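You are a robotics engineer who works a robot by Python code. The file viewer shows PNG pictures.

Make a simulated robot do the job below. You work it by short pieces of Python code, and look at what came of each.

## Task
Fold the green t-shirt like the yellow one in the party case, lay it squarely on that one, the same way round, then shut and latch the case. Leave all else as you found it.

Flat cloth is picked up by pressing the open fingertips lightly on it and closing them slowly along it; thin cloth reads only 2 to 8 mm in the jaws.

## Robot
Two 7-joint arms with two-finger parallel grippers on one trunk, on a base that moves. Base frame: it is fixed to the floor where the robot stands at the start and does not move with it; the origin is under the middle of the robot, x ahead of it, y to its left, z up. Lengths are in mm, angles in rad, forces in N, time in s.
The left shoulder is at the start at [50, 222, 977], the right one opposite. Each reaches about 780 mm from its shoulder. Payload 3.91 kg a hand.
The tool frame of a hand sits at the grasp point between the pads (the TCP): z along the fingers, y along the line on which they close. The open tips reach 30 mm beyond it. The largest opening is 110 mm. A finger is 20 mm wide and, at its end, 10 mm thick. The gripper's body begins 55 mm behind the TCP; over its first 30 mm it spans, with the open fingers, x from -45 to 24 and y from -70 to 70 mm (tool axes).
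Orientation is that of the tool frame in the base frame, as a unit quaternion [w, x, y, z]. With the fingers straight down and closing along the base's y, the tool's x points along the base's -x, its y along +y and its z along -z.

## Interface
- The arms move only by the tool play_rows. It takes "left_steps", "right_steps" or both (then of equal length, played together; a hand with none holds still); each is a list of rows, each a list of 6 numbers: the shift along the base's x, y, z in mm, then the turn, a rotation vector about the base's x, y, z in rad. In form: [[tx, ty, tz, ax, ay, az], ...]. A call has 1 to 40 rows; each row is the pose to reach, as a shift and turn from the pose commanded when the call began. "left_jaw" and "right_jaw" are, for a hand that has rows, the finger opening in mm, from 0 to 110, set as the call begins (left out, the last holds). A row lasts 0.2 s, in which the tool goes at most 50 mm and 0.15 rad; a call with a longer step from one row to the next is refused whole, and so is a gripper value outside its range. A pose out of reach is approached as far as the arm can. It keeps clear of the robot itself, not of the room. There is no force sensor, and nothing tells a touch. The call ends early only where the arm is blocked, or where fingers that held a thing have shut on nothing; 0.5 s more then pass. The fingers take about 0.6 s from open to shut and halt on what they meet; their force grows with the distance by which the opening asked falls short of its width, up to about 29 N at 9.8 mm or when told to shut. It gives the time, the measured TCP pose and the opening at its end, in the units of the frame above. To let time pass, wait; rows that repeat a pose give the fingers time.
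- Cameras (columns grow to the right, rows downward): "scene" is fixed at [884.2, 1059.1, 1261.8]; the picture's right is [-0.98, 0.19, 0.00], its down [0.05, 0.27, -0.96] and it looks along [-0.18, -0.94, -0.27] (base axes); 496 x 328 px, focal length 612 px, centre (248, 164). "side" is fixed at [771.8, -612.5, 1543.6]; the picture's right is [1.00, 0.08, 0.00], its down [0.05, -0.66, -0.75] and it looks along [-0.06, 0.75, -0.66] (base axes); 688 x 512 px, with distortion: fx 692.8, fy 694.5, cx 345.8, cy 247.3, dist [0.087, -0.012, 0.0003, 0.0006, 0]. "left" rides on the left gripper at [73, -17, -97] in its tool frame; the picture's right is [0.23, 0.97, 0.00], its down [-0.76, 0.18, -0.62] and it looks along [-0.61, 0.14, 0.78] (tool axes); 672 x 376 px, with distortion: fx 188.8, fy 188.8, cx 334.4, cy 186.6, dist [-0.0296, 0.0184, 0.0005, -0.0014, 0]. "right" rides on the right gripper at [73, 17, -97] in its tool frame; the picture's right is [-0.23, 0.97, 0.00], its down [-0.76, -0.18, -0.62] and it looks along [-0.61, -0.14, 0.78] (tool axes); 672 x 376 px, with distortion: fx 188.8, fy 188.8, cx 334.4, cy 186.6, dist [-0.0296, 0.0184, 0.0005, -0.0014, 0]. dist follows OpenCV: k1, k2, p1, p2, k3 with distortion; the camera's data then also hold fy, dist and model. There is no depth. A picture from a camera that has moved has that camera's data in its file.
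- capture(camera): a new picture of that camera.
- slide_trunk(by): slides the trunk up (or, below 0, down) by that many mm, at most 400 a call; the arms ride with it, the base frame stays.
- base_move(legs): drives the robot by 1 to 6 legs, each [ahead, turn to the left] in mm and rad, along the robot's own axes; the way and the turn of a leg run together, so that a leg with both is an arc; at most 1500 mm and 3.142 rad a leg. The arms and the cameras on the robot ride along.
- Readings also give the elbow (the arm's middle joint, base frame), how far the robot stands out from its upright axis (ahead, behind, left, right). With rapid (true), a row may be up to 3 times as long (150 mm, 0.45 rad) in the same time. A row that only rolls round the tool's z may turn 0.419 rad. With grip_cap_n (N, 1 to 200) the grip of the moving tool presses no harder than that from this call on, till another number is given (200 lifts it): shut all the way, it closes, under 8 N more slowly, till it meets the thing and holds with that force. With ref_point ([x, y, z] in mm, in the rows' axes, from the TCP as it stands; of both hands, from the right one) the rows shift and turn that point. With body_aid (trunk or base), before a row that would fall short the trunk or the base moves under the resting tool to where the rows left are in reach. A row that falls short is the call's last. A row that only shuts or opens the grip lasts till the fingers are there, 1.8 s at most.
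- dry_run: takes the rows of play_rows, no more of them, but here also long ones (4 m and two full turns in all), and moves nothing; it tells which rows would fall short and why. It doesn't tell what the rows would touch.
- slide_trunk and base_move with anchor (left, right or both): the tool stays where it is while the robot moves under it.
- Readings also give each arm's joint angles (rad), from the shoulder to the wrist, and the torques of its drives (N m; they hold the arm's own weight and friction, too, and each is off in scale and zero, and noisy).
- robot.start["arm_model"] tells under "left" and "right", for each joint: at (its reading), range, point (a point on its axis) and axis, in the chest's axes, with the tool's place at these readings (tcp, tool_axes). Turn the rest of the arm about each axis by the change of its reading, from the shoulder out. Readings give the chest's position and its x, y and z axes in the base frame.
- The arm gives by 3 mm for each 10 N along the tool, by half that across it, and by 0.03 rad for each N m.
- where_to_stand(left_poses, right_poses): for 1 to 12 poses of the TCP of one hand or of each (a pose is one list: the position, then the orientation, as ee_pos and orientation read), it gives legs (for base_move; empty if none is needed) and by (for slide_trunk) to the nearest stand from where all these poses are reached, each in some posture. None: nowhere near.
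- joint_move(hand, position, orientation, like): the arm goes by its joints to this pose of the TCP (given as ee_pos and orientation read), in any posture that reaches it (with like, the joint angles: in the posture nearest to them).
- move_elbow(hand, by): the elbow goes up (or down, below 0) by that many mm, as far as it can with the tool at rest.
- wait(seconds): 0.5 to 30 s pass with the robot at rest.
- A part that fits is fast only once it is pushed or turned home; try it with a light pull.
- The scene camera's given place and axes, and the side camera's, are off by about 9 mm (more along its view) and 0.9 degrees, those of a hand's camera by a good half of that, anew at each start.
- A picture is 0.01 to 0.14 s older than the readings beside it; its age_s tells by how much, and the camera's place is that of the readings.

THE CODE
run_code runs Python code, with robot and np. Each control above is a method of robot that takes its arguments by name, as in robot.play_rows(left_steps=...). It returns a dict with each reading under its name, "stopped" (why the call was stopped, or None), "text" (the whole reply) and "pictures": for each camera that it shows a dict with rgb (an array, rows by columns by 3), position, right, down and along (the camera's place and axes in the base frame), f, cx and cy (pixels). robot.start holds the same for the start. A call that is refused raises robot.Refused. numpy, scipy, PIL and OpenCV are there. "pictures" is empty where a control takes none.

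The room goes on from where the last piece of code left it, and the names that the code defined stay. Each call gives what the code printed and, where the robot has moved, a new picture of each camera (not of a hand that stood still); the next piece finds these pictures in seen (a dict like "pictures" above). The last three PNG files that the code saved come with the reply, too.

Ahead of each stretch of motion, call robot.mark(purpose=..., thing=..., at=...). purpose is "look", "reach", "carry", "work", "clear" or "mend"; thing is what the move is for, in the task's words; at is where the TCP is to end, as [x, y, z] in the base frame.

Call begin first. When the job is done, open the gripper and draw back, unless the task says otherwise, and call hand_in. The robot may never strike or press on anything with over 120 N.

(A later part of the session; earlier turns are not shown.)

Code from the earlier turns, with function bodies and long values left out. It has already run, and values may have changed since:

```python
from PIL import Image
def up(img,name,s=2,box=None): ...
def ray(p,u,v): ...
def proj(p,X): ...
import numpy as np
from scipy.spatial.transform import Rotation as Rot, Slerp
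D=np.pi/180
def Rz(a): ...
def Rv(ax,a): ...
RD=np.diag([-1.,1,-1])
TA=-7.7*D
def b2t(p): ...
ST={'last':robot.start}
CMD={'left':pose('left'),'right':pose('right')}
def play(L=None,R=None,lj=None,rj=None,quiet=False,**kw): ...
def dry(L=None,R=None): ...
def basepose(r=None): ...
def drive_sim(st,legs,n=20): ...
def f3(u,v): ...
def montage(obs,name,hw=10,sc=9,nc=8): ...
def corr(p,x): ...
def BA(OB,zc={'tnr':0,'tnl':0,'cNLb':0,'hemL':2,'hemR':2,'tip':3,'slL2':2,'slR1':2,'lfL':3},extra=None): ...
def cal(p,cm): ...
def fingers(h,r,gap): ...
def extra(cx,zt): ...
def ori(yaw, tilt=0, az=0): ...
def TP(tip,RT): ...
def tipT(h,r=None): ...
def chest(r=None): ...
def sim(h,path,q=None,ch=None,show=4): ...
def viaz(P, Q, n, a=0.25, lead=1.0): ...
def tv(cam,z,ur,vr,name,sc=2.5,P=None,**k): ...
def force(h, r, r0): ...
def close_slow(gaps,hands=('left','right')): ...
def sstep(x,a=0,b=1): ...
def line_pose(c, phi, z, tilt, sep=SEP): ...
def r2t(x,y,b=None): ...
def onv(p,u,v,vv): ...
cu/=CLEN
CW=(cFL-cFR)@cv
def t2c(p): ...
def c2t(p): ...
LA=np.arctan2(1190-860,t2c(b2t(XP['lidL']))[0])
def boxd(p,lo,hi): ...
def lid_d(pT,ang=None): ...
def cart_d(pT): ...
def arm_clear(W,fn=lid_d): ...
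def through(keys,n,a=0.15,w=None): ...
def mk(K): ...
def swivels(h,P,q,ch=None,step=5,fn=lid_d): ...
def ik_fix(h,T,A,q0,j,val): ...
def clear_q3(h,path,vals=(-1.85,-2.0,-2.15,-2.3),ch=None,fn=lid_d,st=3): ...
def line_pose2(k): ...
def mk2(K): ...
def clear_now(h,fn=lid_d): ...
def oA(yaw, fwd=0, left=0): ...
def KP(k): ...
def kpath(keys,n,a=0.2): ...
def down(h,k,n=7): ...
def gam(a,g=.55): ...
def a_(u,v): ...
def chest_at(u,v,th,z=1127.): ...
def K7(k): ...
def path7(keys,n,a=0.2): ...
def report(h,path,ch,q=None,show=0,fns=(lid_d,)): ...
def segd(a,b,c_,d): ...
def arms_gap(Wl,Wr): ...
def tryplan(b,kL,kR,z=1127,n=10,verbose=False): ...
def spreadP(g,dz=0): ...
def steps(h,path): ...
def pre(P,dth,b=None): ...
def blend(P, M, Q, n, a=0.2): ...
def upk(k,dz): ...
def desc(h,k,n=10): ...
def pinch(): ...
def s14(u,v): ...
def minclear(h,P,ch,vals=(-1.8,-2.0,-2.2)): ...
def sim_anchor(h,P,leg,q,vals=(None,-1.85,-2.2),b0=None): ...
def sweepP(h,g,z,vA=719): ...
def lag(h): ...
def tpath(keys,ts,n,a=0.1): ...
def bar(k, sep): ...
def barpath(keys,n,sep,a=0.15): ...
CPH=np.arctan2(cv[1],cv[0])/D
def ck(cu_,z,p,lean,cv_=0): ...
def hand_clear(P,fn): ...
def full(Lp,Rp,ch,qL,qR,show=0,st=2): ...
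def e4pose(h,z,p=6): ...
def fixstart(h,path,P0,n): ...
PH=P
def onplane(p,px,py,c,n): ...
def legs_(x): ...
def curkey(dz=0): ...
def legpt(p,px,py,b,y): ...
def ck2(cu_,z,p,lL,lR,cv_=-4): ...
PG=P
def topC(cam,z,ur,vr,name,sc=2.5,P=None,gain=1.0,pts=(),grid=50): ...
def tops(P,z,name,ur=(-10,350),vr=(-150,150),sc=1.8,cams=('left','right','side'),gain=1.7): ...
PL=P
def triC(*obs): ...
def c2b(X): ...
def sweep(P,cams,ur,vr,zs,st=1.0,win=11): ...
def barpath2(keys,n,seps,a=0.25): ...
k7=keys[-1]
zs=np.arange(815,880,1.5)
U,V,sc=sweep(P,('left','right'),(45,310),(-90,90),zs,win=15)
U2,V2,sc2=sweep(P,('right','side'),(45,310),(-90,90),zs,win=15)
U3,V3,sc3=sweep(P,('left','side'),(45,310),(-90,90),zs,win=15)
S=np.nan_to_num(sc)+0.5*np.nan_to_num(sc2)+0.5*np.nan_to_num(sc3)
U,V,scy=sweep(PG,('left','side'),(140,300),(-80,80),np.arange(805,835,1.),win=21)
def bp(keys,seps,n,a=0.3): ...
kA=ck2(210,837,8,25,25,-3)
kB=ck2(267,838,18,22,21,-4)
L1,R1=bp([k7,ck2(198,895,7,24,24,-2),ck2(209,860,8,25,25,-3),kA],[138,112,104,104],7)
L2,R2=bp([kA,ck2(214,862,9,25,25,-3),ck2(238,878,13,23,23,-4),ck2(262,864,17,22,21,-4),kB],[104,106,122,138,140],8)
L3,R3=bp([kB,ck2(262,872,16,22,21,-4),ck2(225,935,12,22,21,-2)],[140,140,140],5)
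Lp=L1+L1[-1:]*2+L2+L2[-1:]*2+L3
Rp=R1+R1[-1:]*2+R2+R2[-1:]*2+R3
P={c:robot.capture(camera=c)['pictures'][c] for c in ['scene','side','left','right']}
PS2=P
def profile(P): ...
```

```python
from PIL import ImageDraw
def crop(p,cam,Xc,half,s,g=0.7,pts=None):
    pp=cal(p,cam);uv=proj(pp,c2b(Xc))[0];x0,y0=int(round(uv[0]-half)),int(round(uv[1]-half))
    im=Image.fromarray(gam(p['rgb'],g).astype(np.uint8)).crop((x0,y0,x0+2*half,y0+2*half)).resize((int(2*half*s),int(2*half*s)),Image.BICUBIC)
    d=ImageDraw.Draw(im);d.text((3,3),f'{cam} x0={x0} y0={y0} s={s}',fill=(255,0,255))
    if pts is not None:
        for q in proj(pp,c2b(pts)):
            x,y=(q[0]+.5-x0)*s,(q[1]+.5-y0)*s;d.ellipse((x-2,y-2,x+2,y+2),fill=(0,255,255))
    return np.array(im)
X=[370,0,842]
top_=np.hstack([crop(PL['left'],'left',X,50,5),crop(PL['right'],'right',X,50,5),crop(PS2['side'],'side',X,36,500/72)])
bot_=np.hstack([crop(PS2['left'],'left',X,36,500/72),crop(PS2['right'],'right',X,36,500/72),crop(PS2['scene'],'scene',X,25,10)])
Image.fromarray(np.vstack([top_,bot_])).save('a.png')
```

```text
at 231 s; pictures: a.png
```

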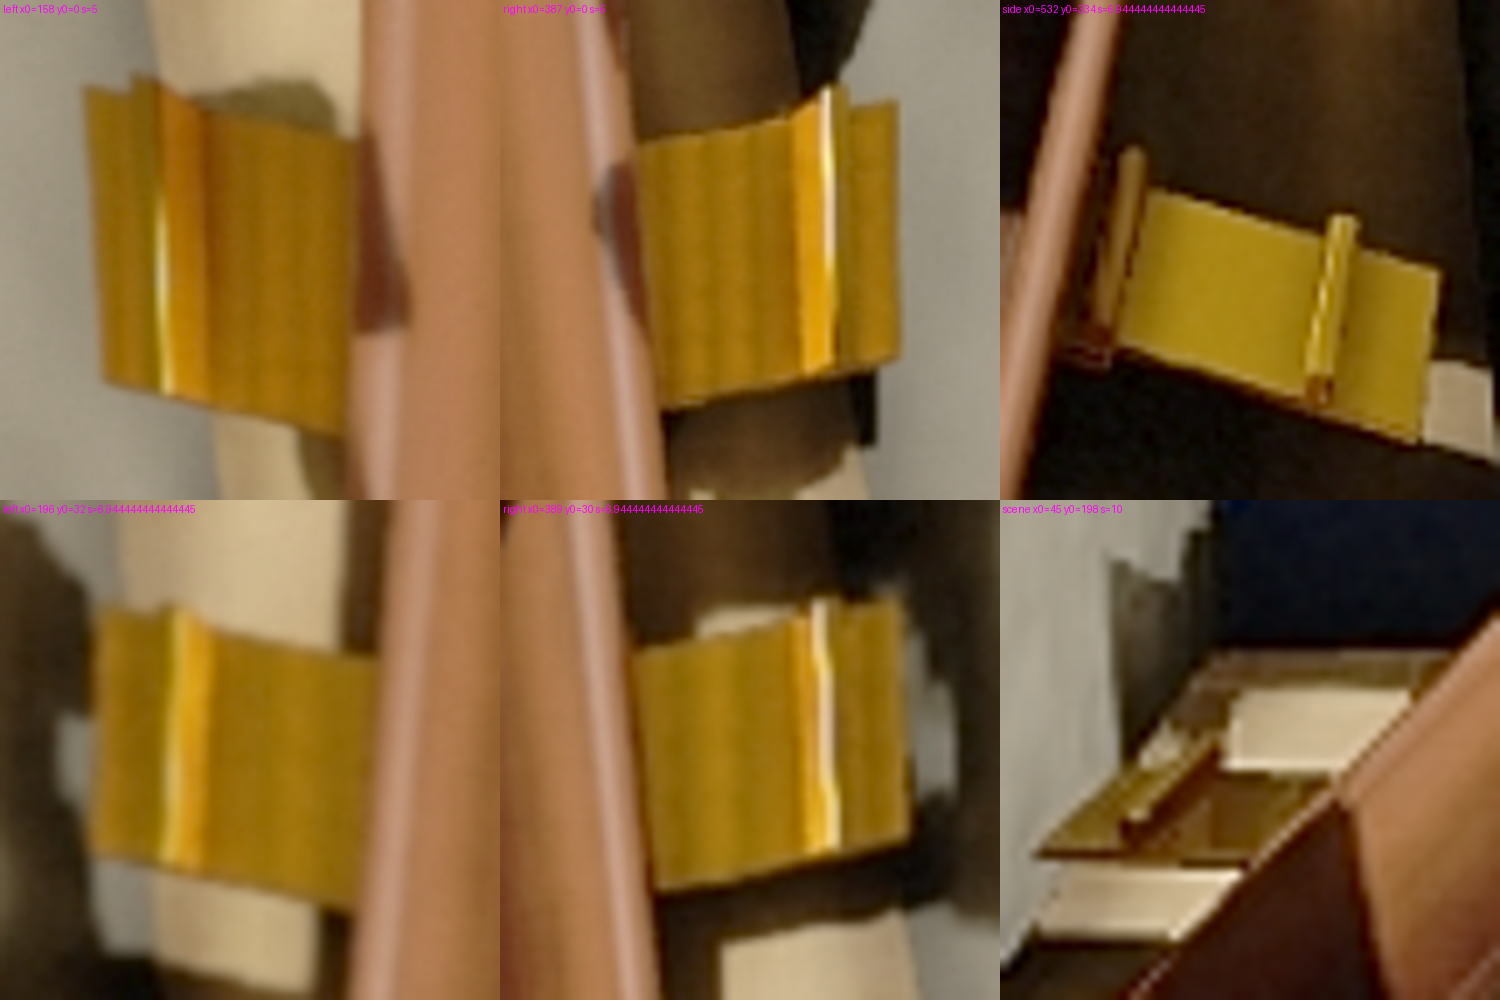

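```python
def px(x0,y0,s,x,y,ox=0,oy=0): return (x0+(x-ox)/s-.5,y0+(y-oy)/s-.5)
s7=500/72
cams={'L1':(cal(PL['left'],'left'),158,0,5,0,0),'R1':(cal(PL['right'],'right'),387,0,5,500,0),'S':(cal(PS2['side'],'side'),532,334,s7,1000,0),
      'L2':(cal(PS2['left'],'left'),196,32,s7,0,500),'R2':(cal(PS2['right'],'right'),389,30,s7,500,500),'C':(cal(PS2['scene'],'scene'),45,198,10,1000,500)}
def T_(**obs):
    return triC(*[(cams[k][0],*px(cams[k][1],cams[k][2],cams[k][3],x,y,cams[k][4],cams[k][5])) for k,(x,y) in obs.items()])
print('tip left',T_(L1=(104,381),R1=(896,100),L2=(92,851),R2=(901,597)),T_(S=(1440,270),C=(1034,854)))
print('tip right',T_(L1=(83,86),R1=(899,359),L2=(100,606),R2=(910,836)),T_(L1=(83,86),R1=(899,359),S=(1419,441)))
print('bar top left',T_(L1=(160,394),R1=(835,86),L2=(168,864),R2=(825,597)),T_(S=(1344,215),C=(1132,812)))
print('bar top right',T_(L1=(140,76),R1=(835,368),L2=(175,606),R2=(838,850)),T_(S=(1320,376),C=(1212,740)))
ps=cams['S'][0]
def onC(p,uv,axis,val):
    o,r=ray(p,*uv);a=t2c(b2t(o));b=t2c(b2t(o+r))-a;return (a+b*(val-a[axis])/b[axis]).round(1)
for nm,(x,y),cv in (('plate root L',(1152,189),21),('plate root R',(1120,341),-21),('tipL',(1440,270),21),('tipR',(1419,441),-21),('pin L',(1135,148),24),('pin R',(1100,332),-24),('bracket R',(1108,366),-24),('bracket wall',(1055,352),-24),('barbase R',(1318,402),-21)):
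    print(nm,onC(ps,px(532,334,s7,x,y,1000,0),1,cv))
print('wall at c_v',[(cv,round((637-c2t([0,cv,0])[0])/np.cos(9.2*D))) for cv in (200,100,0,-100,-200)])
# the table's far edge and the wall foot seen by the hand cameras
tops(PS2,800.5,'c.png',ur=(300,480),vr=(-160,160),sc=2.5,cams=('left','right'),gain=1.3)
```

```text
tip left (array([404. ,  20.6, 835.3]), [0.2, 0.3, 0.4, 0.1]) (array([404.4,  20.5, 830.1]), [0.9, 0.9])
tip right (array([404.7, -18.3, 834.4]), [0.4, 0.4, 0.2, 0.2]) (array([405.7, -19.4, 831.8]), [1.9, 1.5, 3.1])
bar top left (array([384.2,  20.8, 843.5]), [0.6, 0.5, 0.5, 0.2]) (array([385.7,  19.4, 838.6]), [0.9, 0.9])
bar top right (array([385.6, -18.6, 841.7]), [1.5, 1.0, 0.2, 0.6]) (array([386.2, -19. , 837.4]), [1.0, 1.0])
Traceback (most recent call last):
  File "code99", line 15, in <module>
    print(nm,onC(ps,px(532,334,s7,x,y,1000,0),1,cv))
             ~~~^^^^^^^^^^^^^^^^^^^^^^^^^^^^^^^^^^^
  File "code99", line 13, in onC
    o,r=ray(p,*uv);a=t2c(b2t(o));b=t2c(b2t(o+r))-a;return (a+b*(val-a[axis])/b[axis]).round(1)
                     ~~~^^^^^^^^
  File "code26", line 11, in t2c
    def t2c(p): p=np.array(p,float)-CO; return np.array([p@cu,p@cv,p[2]])
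                                                              ~^~~
ValueError: matmul: Input operand 1 does not have enough dimensions (has 0, gufunc core with signature (n?,k),(k,m?)->(n?,m?) requires 1)
at 231 s; pictures: none, as the robot has not moved
```

```python
cv=np.array([-cu[1],cu[0],0.]);print(cu,cv,np.degrees(np.arctan2(cv[1],cv[0])),CPH,t2c(tipT('left')),t2c(tipT('right')))
for nm,(x,y),vv in (('plate root L',(1152,189),20),('plate root R',(1120,341),-19),('tipL',(1440,270),20),('tipR',(1419,441),-19),('pin L',(1135,148),23),('pin R',(1100,332),-22),('bracket R',(1108,366),-22),('bracket wall',(1055,352),-22),('barbase R',(1318,402),-19)):
    print(nm,onC(ps,px(532,334,s7,x,y,1000,0),1,vv))
print('wall at c_v',[(vv,round((637-c2t([0,vv,0])[0])/np.cos(9.2*D))) for vv in (200,100,0,-100,-200)])
tops(PS2,800.5,'c.png',ur=(300,480),vr=(-160,160),sc=2.5,cams=('left','right'),gain=1.3)
X=[-100,40,1200]
Image.fromarray(np.hstack([crop(PH['side'],'side',X,50,7),crop(PG['scene'] if 0 else PH['scene'],'scene',X,25,14)])).save('a.png')
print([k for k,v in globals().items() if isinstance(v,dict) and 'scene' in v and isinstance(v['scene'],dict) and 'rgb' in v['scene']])
```

```text
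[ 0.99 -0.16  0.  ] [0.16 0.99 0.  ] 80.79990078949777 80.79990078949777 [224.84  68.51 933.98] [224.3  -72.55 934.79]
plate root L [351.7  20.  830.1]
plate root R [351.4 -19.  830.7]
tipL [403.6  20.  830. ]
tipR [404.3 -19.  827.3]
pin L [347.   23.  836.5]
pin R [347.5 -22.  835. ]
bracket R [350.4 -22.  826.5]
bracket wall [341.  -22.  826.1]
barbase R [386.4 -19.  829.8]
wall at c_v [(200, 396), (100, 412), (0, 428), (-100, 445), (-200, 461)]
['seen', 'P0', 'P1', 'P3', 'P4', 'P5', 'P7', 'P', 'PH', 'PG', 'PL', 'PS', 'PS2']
at 231 s; pictures: c.png, a.png
```

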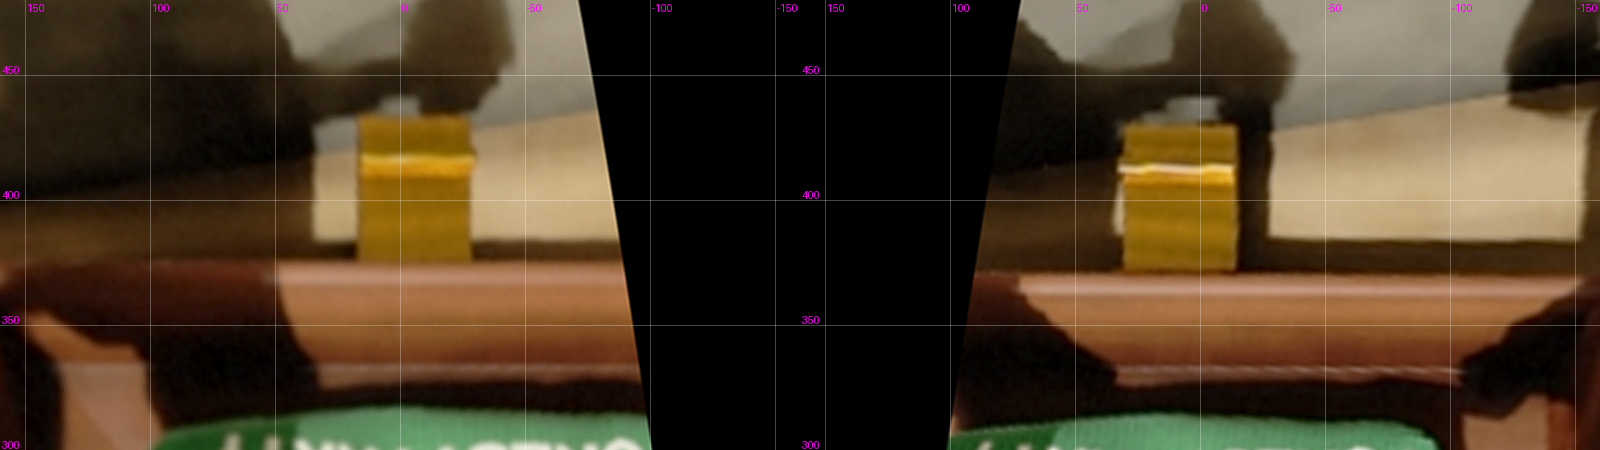

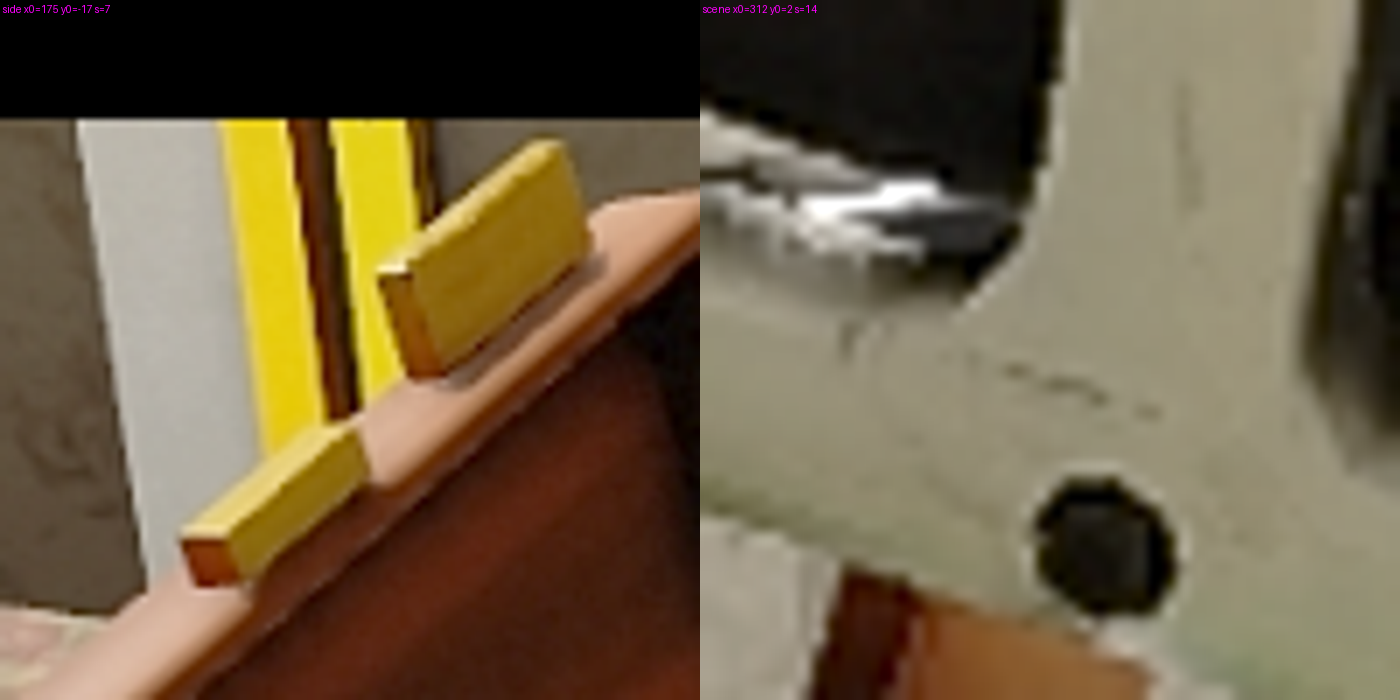

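```python
X=[-100,40,1200]
Image.fromarray(np.hstack([crop(robot.start['pictures']['scene'],'scene',X,25,14),crop(PG['scene'],'scene',X,25,14)])).save('a.png')
ps=cal(PH['side'],'side');pc=cal(robot.start['pictures']['scene'],'scene')
up(gam(PH['side']['rgb'],0.7),'b.png',4,(110,0,370,380))
up(gam(robot.start['pictures']['scene']['rgb'],0.7),'c.png',4.5,(230,10,380,310))
print(LA/D,CW)
```

```text
104.5562711237944 292.70592319309014
at 231 s; pictures: a.png, b.png, c.png
```

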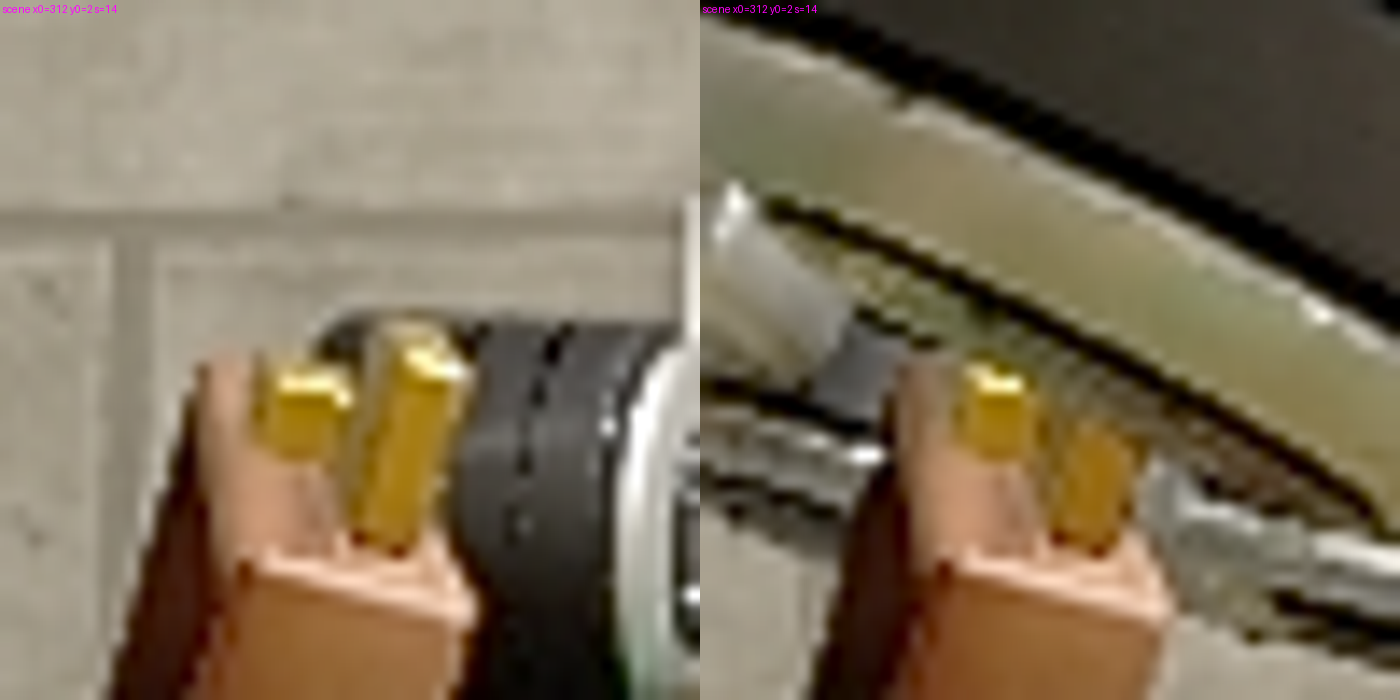

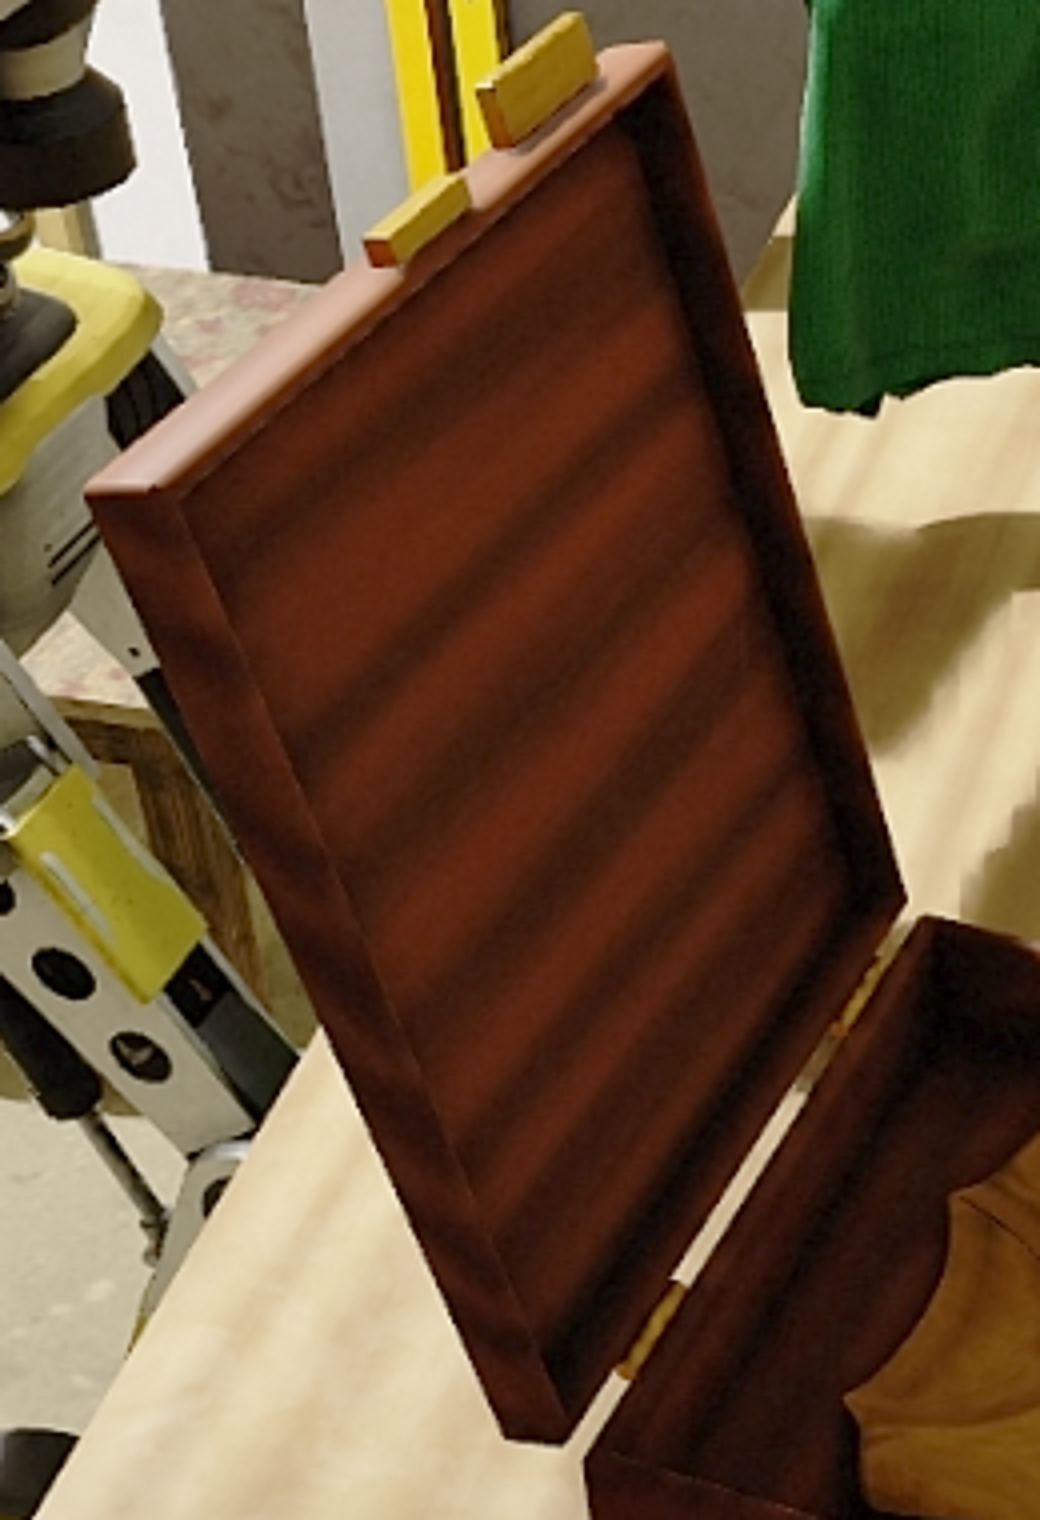

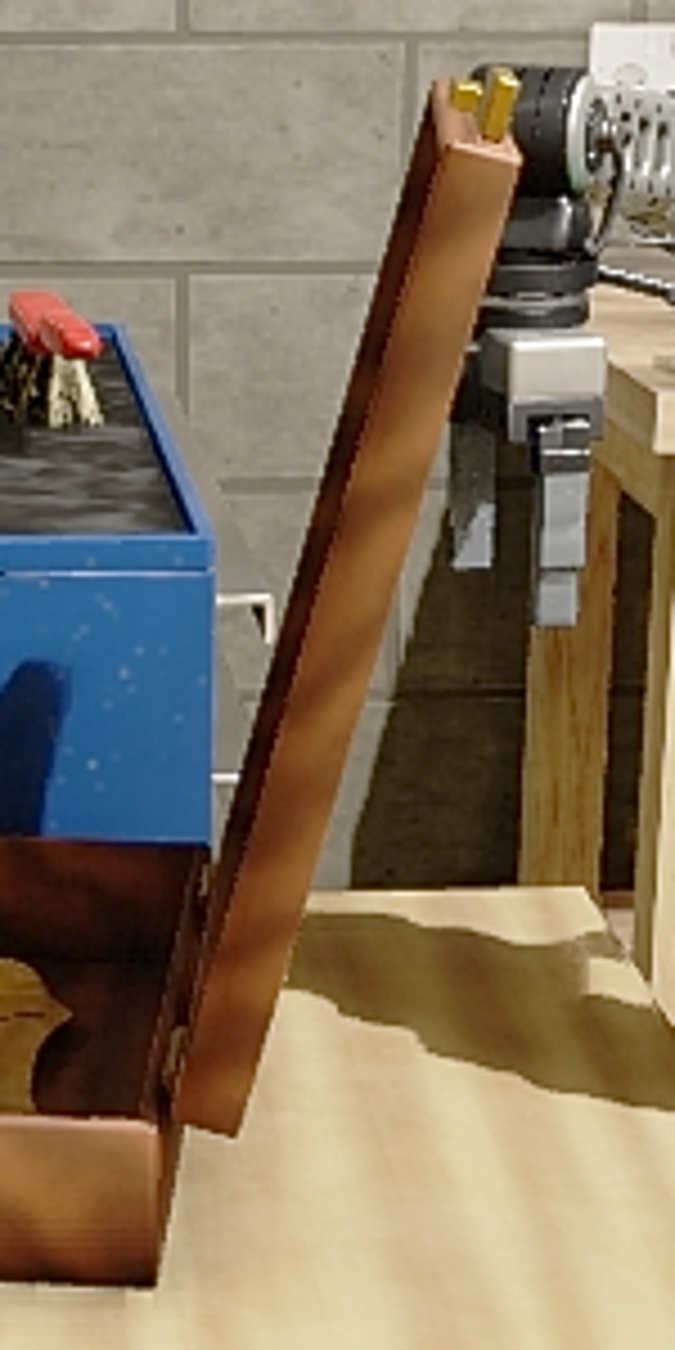

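```python
S4=lambda x,y:px(110,0,4,x,y);S7=lambda x,y:px(175,-17,7,x,y);C45=lambda x,y:px(230,10,4.5,x,y);C14=lambda x,y:px(312,2,14,x,y)
pts={'top L inner':(S4(668,42),C14(243,560)),'top R inner':(S4(165,487),C14(205,358)),'bot L inner':(S4(908,900),C45(178,1125)),
 'tab L tip inner':(S7(566,143),C14(408,368)),'tab L root inner':(S7(592,250),C14(355,538)),'keeper L tip inner':(S7(358,425),C14(275,392)),'keeper L root inner':(S7(371,472),C14(260,455)),
 'rim L hinge':(S4(922,915),C45(160,1120)),'hinge L end':(S4(880,957),C45(172,1070))}
for k,(a,b) in pts.items(): print(k,triC((ps,*a),(pc,*b)))
def lidc(X,a=LA,h=(-4,857)):
    d=np.array([X[0]-h[0],X[2]-h[1]]);return np.array([d@[np.cos(a),np.sin(a)],X[1],d@[-np.sin(a),np.cos(a)]]).round(1)
for k,uv,vv in (('tab L tip outer',C14(463,378),113),('tab L root outer',C14(405,550),113),('top L outer',C14(475,615),146),('bot L outer',C45(236,1138),146),('keeper L tip outer',C14(347,400),22)):
    print(k,onC(pc,uv,1,vv))
for k,uv,vv in (('hingeR',S4(622,1372),-100),('hingeR2',S4(680,1285),-55),('bot R inner',S4(565,1443),-146),('bot R outer',S4(505,1438),-146),('rim R',S4(583,1458),-146),('top R outer',S4(85,494),-146)):
    print(k,onC(ps,uv,1,vv))
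```

```text
top L inner (array([ -85.8,  149.1, 1188.2]), [0.1, 0.1])
top R inner (array([ -85.6, -143. , 1188.2]), [0.8, 0.8])
bot L inner (array([ -6.7, 149.7, 858.5]), [0.1, 0.1])
tab L tip inner (array([-101.7,  123.4, 1204.7]), [0.4, 0.4])
tab L root inner (array([ -97.1,  120.5, 1187.5]), [0.6, 0.6])
keeper L tip inner (array([ -91.3,   24.9, 1195.8]), [0.0, 0.0])
keeper L root inner (array([ -89.7,   24.1, 1188.7]), [0.3, 0.3])
rim L hinge (array([  0.6, 144.4, 857.3]), [0.8, 0.8])
hinge L end (array([ -2.1, 110.4, 861.3]), [0.4, 0.4])
tab L tip outer [-107.9  113.  1203.3]
tab L root outer [-102.8  113.  1186.2]
top L outer [-108.6  146.  1182.8]
bot L outer [-26.4 146.  853. ]
keeper L tip outer [ -99.4   22.  1194.8]
hingeR [ -10.3 -100.   844.3]
hingeR2 [-10.4 -55.  841.3]
bot R inner [  -6.3 -146.   861.3]
bot R outer [ -28.4 -146.   854.4]
rim R [  -0.4 -146.   856.5]
top R outer [-107.2 -146.  1182.4]
at 231 s; pictures: none, as the robot has not moved
```

```python
HG=np.array([-4,0,856.5]);A0=103.55;LV=147.
RC=Rz((CPH-90)*D)      # case -> table
def CP(tipc,Rc_): return TP(c2t(tipc),RC@Rc_)
def lidpose(a,rho,s_,tau,psi,off,w=47):
    a*=D;er=np.array([np.cos(a),0,np.sin(a)]);en=np.array([-np.sin(a),0,np.cos(a)]);F=np.c_[er,en,[0,-1,0]]
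    Rt=F@Rv([1,0,0],tau*D);R_=Rt@Rv([0,1,0],psi*D)
    tip=HG+en*1+[0,LV,0]+rho*er+s_*Rt[:,2]+(w/2+off)*R_[:,1]
    return CP(tip,R_)
def toC(P_):
    T,A=P_;return t2c(b2t(T+30*A[:,2])),RC.T@Rz(-TA)@A
def cpath(keysP,n,a=0.25,rw=170):
    # smooth path through poses (tip position and rotation vector relative to the first)
    R0=keysP[0][1];K=[np.r_[T+30*A[:,2],Rot.from_matrix(A@R0.T).as_rotvec()] for T,A in keysP]
    out=[]
    for k in through(K,n,a,w=[1,1,1,rw,rw,rw]):
        A=Rot.from_rotvec(k[3:]).as_matrix()@R0;out.append((k[:3]-30*A[:,2],A))
    return out
print(robot.start['arm_model']['left']['joints'] if 'joints' in robot.start['arm_model']['left'] else {k:v for k,v in robot.start['arm_model']['left'].items() if k in('range',)})
print(toC(CMD['left']),toC(CMD['right']))
def hand_pts(P_,w=0):
    T,A=P_;pts=[(x,y,z) for x in(-26,24) for y in(-70,70) for z in(-55,-110)]+[(-47,y,z) for y in(-16,16) for z in(-55,-100)]+[(73+dx,dy,-100+dz) for dx in(-15,22) for dy in(-35,35) for dz in(-28,15)]
    return np.array([t2c(b2t(T+A@np.array(p,float))) for p in pts])
def wall_d(pc): return 637-c2t(pc)[0]
for psi0,tau0 in ((-30,0),(-15,0),(-40,-5),(0,0)):
    pre=lidpose(A0,275,-30,tau0,psi0,-12)
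    Rm_=RC.T@Rz(-TA)
    L1=cpath([CMD['left'],CP([170,140,1020],Rm_@bar(ck2(0,0,8,35,22),100)[0][1]),CP([20,205,1110],Rm_@bar(ck2(0,0,8,55,22),100)[0][1]),pre],16)
    L2=[lidpose(A0,275,s_,tau0,psi0,-12) for s_ in (-15,0,12,18)]
    K=through([[A0,275,18,tau0,psi0,-12],[88,275,18,5,psi0*.8,-8],[60,275,15,18,psi0*.3+5,-2],[30,275,13,33,15,0],[6,275,12,42,18,0]],20,0.2,w=[5,1,1,1,1,1])
    L3=[lidpose(*k) for k in K]
    print(psi0,tau0,steps('left',L1+L2+L3))
    o=sim('left',L1+L2+L3,show=0);Q=np.array([q for q,W in o]);print(' q',Q.min(0),Q.max(0),'at grip',Q[19],'end',Q[-1])
    print(' lid clear',min(round(arm_clear(W)) for q,W in o[:20]),'elbow',t2c(o[19][1][3]).round(),t2c(o[-1][1][3]).round(),'wall',min(round(wall_d(p)) for P_ in L3 for p in hand_pts(P_)),'zmin',min(round(p[2]) for p in hand_pts(L3[-1])))
```

```text
{'range': [[-1.15192, 2.96706], [-0.40143, 2.56563], [-2.56563, 2.56563], [0.03491, 2.51327], [-2.86234, 2.86234], [-2.00713, 2.00713], [-3.00197, 3.00197]]}
(array([225.,  68., 935.]), array([[-0.08, -0.98,  0.19],
       [-0.93,  0.  , -0.37],
       [ 0.37, -0.21, -0.91]])) (array([225., -72., 935.]), array([[-0.07,  0.98,  0.19],
       [ 0.93,  0.  ,  0.36],
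       [ 0.35,  0.21, -0.91]]))
-30 0 (np.float64(38.7), np.float64(0.131))
 q [ 1.6   0.52 -2.1   1.1  -1.18  0.44 -1.15] [ 1.92  1.75 -1.5   2.38 -0.23  1.29 -0.2 ] at grip [ 1.92  1.64 -1.5   2.38 -0.65  0.99 -0.97] end [ 1.62  0.66 -2.1   1.1  -0.26  0.61 -0.2 ]
 lid clear 74 elbow [-304.  510. 1138.] [ -64.  368. 1139.] wall 71 zmin 887
-15 0 (np.float64(40.4), np.float64(0.12))
 q [ 1.68  0.52 -2.21  1.1  -1.18  0.43 -1.46] [ 1.88  1.81 -1.57  2.35 -0.1   1.3  -0.29] at grip [ 1.83  1.71 -1.64  2.35 -0.36  0.9  -1.39] end [ 1.68  0.63 -2.21  1.1  -0.1   0.6  -0.29]
 lid clear 90 elbow [-324.  510. 1130.] [ -61.  362. 1151.] wall 71 zmin 887
-40 -5 (np.float64(38.6), np.float64(0.14))
 q [ 1.56  0.52 -2.04  1.1  -1.18  0.45 -1.17] [ 1.98  1.62 -1.45  2.34 -0.29  1.29 -0.16] at grip [ 1.98  1.51 -1.45  2.34 -0.75  1.15 -0.83] end [ 1.59  0.67 -2.04  1.1  -0.34  0.62 -0.16]
 lid clear 64 elbow [-270.  506. 1154.] [ -66.  371. 1133.] wall 71 zmin 887
0 0 (np.float64(43.4), np.float64(0.157))
 q [ 1.73  0.52 -2.35  1.1  -1.18  0.43 -1.84] [ 1.89  1.79 -1.58  2.3   0.09  1.3  -0.4 ] at grip [ 1.76  1.7  -1.81  2.3  -0.03  0.91 -1.84] end [ 1.73  0.59 -2.35  1.1   0.09  0.6  -0.4 ]
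 lid clear 90 elbow [-320.  510. 1129.] [ -57.  353. 1163.] wall 71 zmin 887
at 231 s; pictures: none, as the robot has not moved
```

```python
PIN=np.array([347.5,0.7,834.])
def Rpitch(p,yaw=0,lean=0): return Rz(yaw*D)@Rv([0,-1,0],p*D)@Rv([-1,0,0],lean*D)@RD
def haspP(al,p=22,rad=48,deep=7,du=0,dz=0):
    al*=D;R_=Rpitch(p);c=PIN+rad*np.array([np.cos(al),0,np.sin(al)])-2.5*np.array([-np.sin(al),0,np.cos(al)])
    return CP(c+deep*R_[:,2]+[du,0,dz],R_)
for p in (20,22,24):
    H=hand_pts(haspP(0,p));over=H[H[:,0]<360];print(p,'wall',round(min(wall_d(x) for x in H)),'above lid',round(over[:,2].min()-880.5))
b0=basepose();c0,Rc0=chest()
qR0=np.array(ST['last']['right_joint angles']);qL0=np.array(ST['last']['left_joint angles'])
for legs in ([[0,0.56]],[[-15,0.62]],[[-28,0.70]],[[-40,0.80]]):
    b=drive_sim(b0,legs)[-1];ch=chest_at(b[0],b[1],b[2]/D,c0[2])
    wait=CP([290,0,1030],Rpitch(22))
    # the same pose before the turn
    Mx=Rc0@ch[1].T;wait0=(c0+Mx@(wait[0]-ch[0]),Mx@wait[1])
    R1=cpath([CMD['right'],CP([215,-150,1030],RC.T@Rz(-TA)@Rz(0.25)@CMD['right'][1]),wait0],16)
    o1=sim('right',R1,show=0)
    R2=cpath([wait,CP([375,0,920],Rpitch(22)),haspP(0)],8)+[haspP(a_) for a_ in (20,40,60,80,90)]
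    o2=sim('right',R2,q=o1[-1][0],ch=ch,show=0)
    hip=max((r2t(x,y,b)[0]) for x,y in ((60,-200),(85,-150)))
    print(legs,np.round([b[0],b[1],b[2]/D]),'hip',round(hip),'wait0',toC(wait0)[0].round(),'q wait',o1[-1][0],'q hasp',o2[7][0],'elb',t2c(o2[7][1][3]).round(),'cart',min(round(arm_clear(W,cart_d)) for q,W in o1+o2),'lid',min(round(arm_clear(W)) for q,W in o1))
    for cu_,p in ((150,35),(200,40),(240,45)):
        o3=sim('left',[CP([cu_,60,882],Rpitch(p,0,20)@Rz(np.pi/2*0))],q=np.array([1.6,0.5,-2.0,1.1,-0.8,0.7,0.3]),ch=ch,show=0);print('   left',cu_,o3[0][0],'gap',round(arms_gap(o3[0][1],o2[-1][1])))
```

```text
20 wall 13 above lid 16
22 wall 16 above lid 14
24 wall 19 above lid 11
[[0, 0.56]] [-162.  298.   20.] hip -30 wait0 [ 191. -360. 1030.] q wait [ 1.76  0.8  -1.55  1.37 -1.81  1.57 -2.07] q hasp [ 1.38  0.4  -1.57  0.42 -1.8   1.06 -2.53] elb [  62. -127. 1083.] cart 95 lid 99
   left 150 [ 1.86 -0.21 -2.27  1.3   1.82 -0.3   0.87] gap 148
   left 200 [ 1.69 -0.24 -2.16  1.05  1.79 -0.36  0.68] gap 123
   left 240 [ 1.5  -0.28 -1.96  0.79  1.67 -0.43  0.47] gap 104
[[-15, 0.62]] [-177.  296.   24.] hip -39 wait0 [ 182. -398. 1030.] q wait [ 1.76  0.86 -1.55  1.36 -1.82  1.57 -2.1 ] q hasp [ 1.37  0.44 -1.55  0.36 -1.78  1.05 -2.58] elb [  57. -115. 1083.] cart 95 lid 99
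   left 150 [ 1.74 -0.25 -2.15  1.13  1.89 -0.42  0.64] gap 146
   left 200 [ 1.53 -0.31 -1.94  0.82  1.76 -0.52  0.43] gap 122
l 0 e 39.2 0.044 q [ 1.19 -0.2  -1.35  0.93  1.06 -0.69  0.38] elb [  57.  557. 1034.] wr [ 293.  392. 1027.]
   left 240 [ 1.19 -0.2  -1.35  0.93  1.06 -0.69  0.38] gap 144
[[-28, 0.7]] [-189.  294.   28.] hip -42 wait0 [ 161. -446. 1030.] q wait [ 1.76  0.97 -1.54  1.38 -1.83  1.59 -2.11] q hasp [ 1.37  0.57 -1.55  0.43 -1.78  1.05 -2.55] elb [  60. -121. 1084.] cart 95 lid 99
   left 150 [ 1.58 -0.33 -1.95  0.92  1.82 -0.58  0.44] gap 146
l 0 e 79.0 0.128 q [ 1.23 -0.05 -1.55  1.23  1.05 -0.61  0.62] elb [  11.  614. 1037.] wr [ 225.  422. 1008.]
   left 200 [ 1.23 -0.05 -1.55  1.23  1.05 -0.61  0.62] gap 212
l 0 e 124.6 0.417 q [ 1.22  0.05 -1.65  1.38  0.4  -0.47  0.91] elb [  -3.  641. 1033.] wr [194. 437. 981.]
   left 240 [ 1.22  0.05 -1.65  1.38  0.4  -0.47  0.91] gap 243
[[-40, 0.8]] [-201.  290.   34.] hip -39 wait0 [ 126. -502. 1030.] q wait [ 1.76  1.11 -1.52  1.42 -1.85  1.61 -2.12] q hasp [ 1.35  0.75 -1.56  0.56 -1.77  1.05 -2.5 ] elb [  66. -132. 1087.] cart 95 lid 99
l 0 e 94.0 0.144 q [ 1.35 -0.02 -1.63  1.36  1.29 -0.64  0.57] elb [ -29.  644. 1072.] wr [ 184.  452. 1039.]
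   left 150 [ 1.35 -0.02 -1.63  1.36  1.29 -0.64  0.57] gap 250
l 0 e 214.9 0.785 q [ 1.21  0.31 -1.72  1.69  0.3  -0.38  0.6 ] elb [-102.  713. 1031.] wr [ 98. 516. 963.]
   left 200 [ 1.21  0.31 -1.72  1.69  0.3  -0.38  0.6 ] gap 343
l 0 e 231.0 0.54 q [ 0.99  0.26 -1.51  1.76  0.08 -0.62  0.9 ] elb [-111.  686.  977.] wr [ 84. 473. 972.]
   left 240 [ 0.99  0.26 -1.51  1.76  0.08 -0.62  0.9 ] gap 299
at 231 s; pictures: none, as the robot has not moved
```

```python
b=drive_sim(b0,[[0,0.56]])[-1];ch=chest_at(b[0],b[1],b[2]/D,c0[2])
wait=CP([300,0,1030],Rpitch(24));Mx=Rc0@ch[1].T;wait0=(c0+Mx@(wait[0]-ch[0]),Mx@wait[1])
Rp=cpath([CMD['right'],CP([215,-150,1025],RC.T@Rz(-TA)@Rz(0.25)@CMD['right'][1]),wait0],17)
psi0,tau0=-22,-3;RHO=270
pre=lidpose(A0,RHO,-28,tau0,psi0,-12)
Lp=cpath([CMD['left'],CP([170,140,1020],Rm_@bar(ck2(0,0,8,35,22),100)[0][1]),CP([30,210,1105],Rm_@bar(ck2(0,0,9,56,22),100)[0][1]),pre],17)
print(steps('left',Lp),steps('right',Rp));full(Lp,Rp,chest(),None,None)
def lid2_d(pc,a=A0):
    a*=D;d=pc-HG;q=np.array([d@[np.cos(a),0,np.sin(a)],pc[1],d@[-np.sin(a),0,np.cos(a)]])
    return min(boxd(q,[4,-146,1],[343,148,24]),boxd(q,[343,-24,4],[362,122,20]))
def fing_pts(P_,w):
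    T,A=P_;return np.array([t2c(b2t(T+A@np.array((x,sg*(w/2+t),z),float))) for x in(-10,10) for sg in(-1,1) for z,t in((30,0),(30,10),(0,14),(-55,20),(-25,0))])
print('left hand to lid',[round(min(lid2_d(p) for p in np.r_[hand_pts(P_),fing_pts(P_,47)])) for P_ in Lp])
dry(Lp,Rp);
```

```text
(np.float64(37.2), np.float64(0.07)) (np.float64(30.4), np.float64(0.152))
 L lid [90, 104, 128, 148, 163, 167, 151, 134, 130]
 R lid [98, 104, 112, 120, 127, 139, 154, 167, 171]
 R cart 94 hands lid 15 gap 171
  q [ 1.73  0.51 -1.85  1.21 -1.18  1.03 -1.34] [ 1.85  1.75 -1.56  2.23 -0.44  1.29 -0.96]
  q [ 1.51  0.3  -1.56  0.88 -1.84  1.26 -2.08] [ 1.76  0.79 -1.34  1.36 -1.35  1.66 -0.97]
left hand to lid [174, 173, 170, 165, 157, 148, 139, 132, 124, 108, 90, 69, 47, 36, 30, 27, 26]
dry: every row is in reach
at 231 s; pictures: scene, side
```

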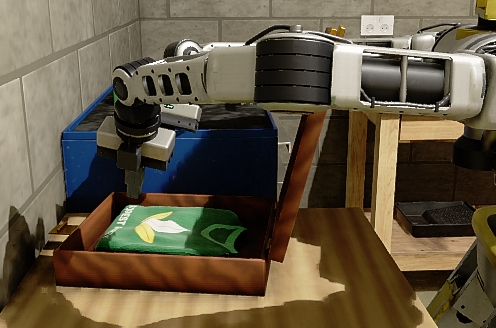

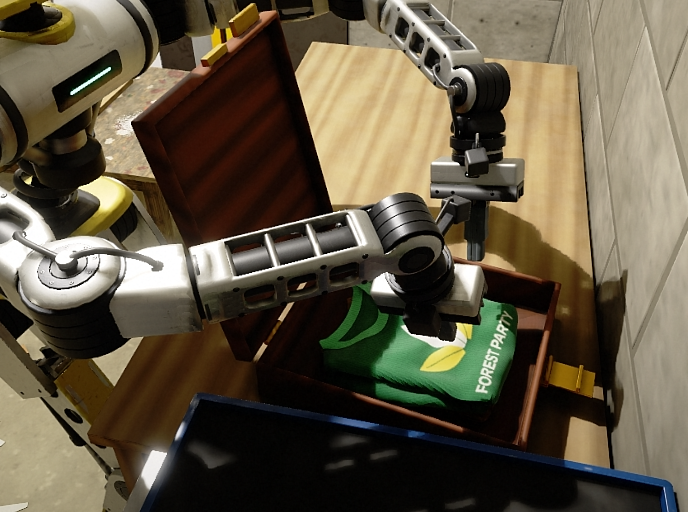

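```python
Rp=cpath([CMD['right'],CP([215,-150,1025],RC.T@Rz(-TA)@Rz(0.25)@CMD['right'][1]),wait0],18,rw=230)
Lp=cpath([CMD['left'],CP([170,140,1020],Rm_@bar(ck2(0,0,8,35,22),100)[0][1]),CP([30,210,1105],Rm_@bar(ck2(0,0,9,56,22),100)[0][1]),pre],18)
print(steps('left',Lp),steps('right',Rp))
gap=[round(np.linalg.norm(hand_pts(a)[:,None]-hand_pts(b)[None],axis=-1).min()) for a,b in zip(Lp,Rp)];print(gap)
print('right hand to cart',min(round(cart_d(c2t(p))) for P_ in Rp for p in np.r_[hand_pts(P_),fing_pts(P_,62)]))
assert min(gap)>25 and steps('right',Rp)[1]<0.149
robot.mark(purpose='reach',thing='lid of the party case',at=[float(x) for x in Lp[-1][0]])
r=play(Lp,Rp,lj=47,rj=64)
P={c:robot.capture(camera=c)['pictures'][c] for c in ['scene','side','left','right']};PQ=P
```

```text
(np.float64(35.3), np.float64(0.066)) (np.float64(31.2), np.float64(0.141))
[53, 68, 94, 130, 176, 222, 269, 318, 366, 410, 446, 470, 482, 490, 498, 504, 509, 510]
right hand to cart 50
t 234.9 stopped None base [293.0, 188.7, -0.339] chest [293.8, 189.7, 1134.6] out [620.0, 290.0, 580.0, 480.0]
  left tcp(T) [ 168.8  459.8 1126.8] gap 46.9 elbow(T) [ -36.  802. 1128.] q [ 1.79  1.75 -1.52  2.23 -0.43  1.14 -1.34] tq [ 2.45 -1.29  3.77 -0.84  0.71 -0.28 -0.03]
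  right tcp(T) [ 343.1 -138.8 1057. ] gap 64.0 elbow(T) [  14. -169. 1176.] q [ 1.76  0.79 -1.54  1.35 -1.84  1.55 -2.09] tq [15.38 -1.62  5.3  -1.42 -0.31 -0.11  0.07]
at 235 s; pictures: scene, right, left, side
```

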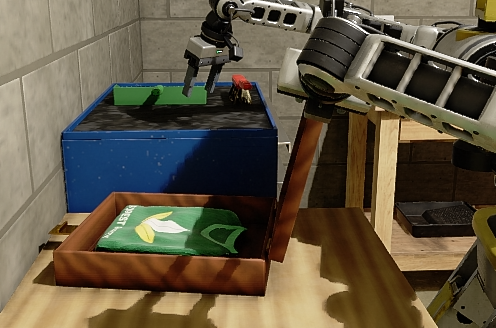

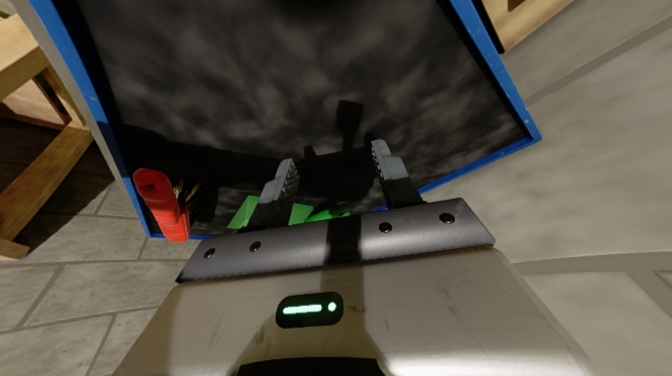

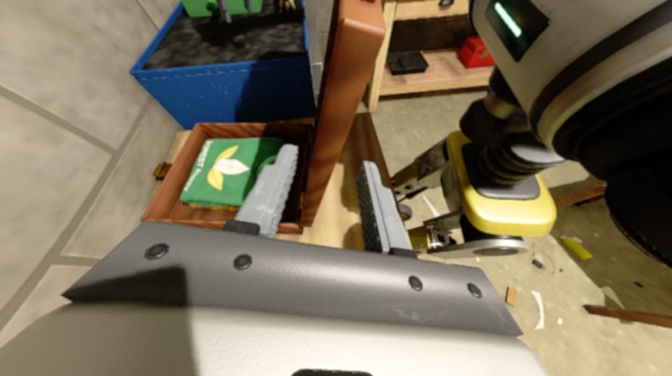

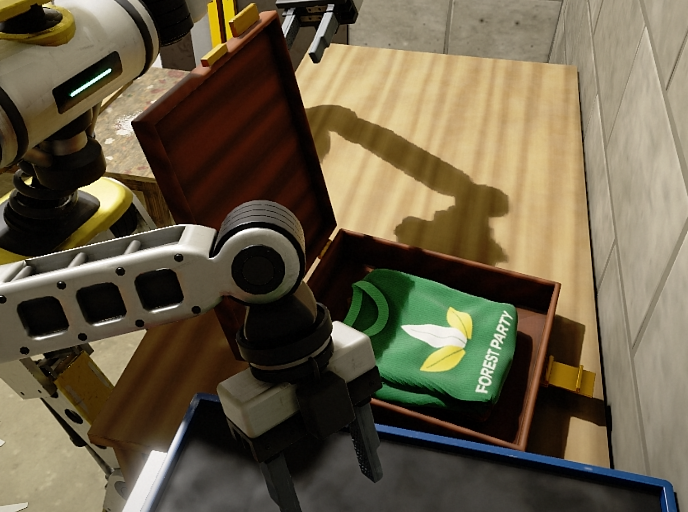

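```python
def lidpt(a,rho,v,n_):
    a*=D;return HG+rho*np.array([np.cos(a),0,np.sin(a)])+n_*np.array([-np.sin(a),0,np.cos(a)])+[0,v,0]
def overlay(p,cam,pts,name,s,box,g=0.75):
    im=Image.fromarray(gam(p['rgb'],g).astype(np.uint8)).crop(box).resize((int((box[2]-box[0])*s),int((box[3]-box[1])*s)),Image.BICUBIC);d=ImageDraw.Draw(im)
    for q in proj(cal(p,cam),c2b(np.array(pts))):
        x,y=(q[0]+.5-box[0])*s,(q[1]+.5-box[1])*s;d.ellipse((x-2,y-2,x+2,y+2),fill=(0,255,255))
    im.save(name)
pts=[lidpt(A0,rho,147,n_) for rho in (4,60,120,180,230,270,300,325,343) for n_ in (1,24)]+[[u_,147,857] for u_ in (0,100,200,280,339.5)]
overlay(P['left'],'left',pts,'a.png',4.5,(120,0,440,260))
overlay(P['side'],'side',pts,'b.png',3,(180,0,600,320))
```

```text
at 235 s; pictures: a.png, b.png
```

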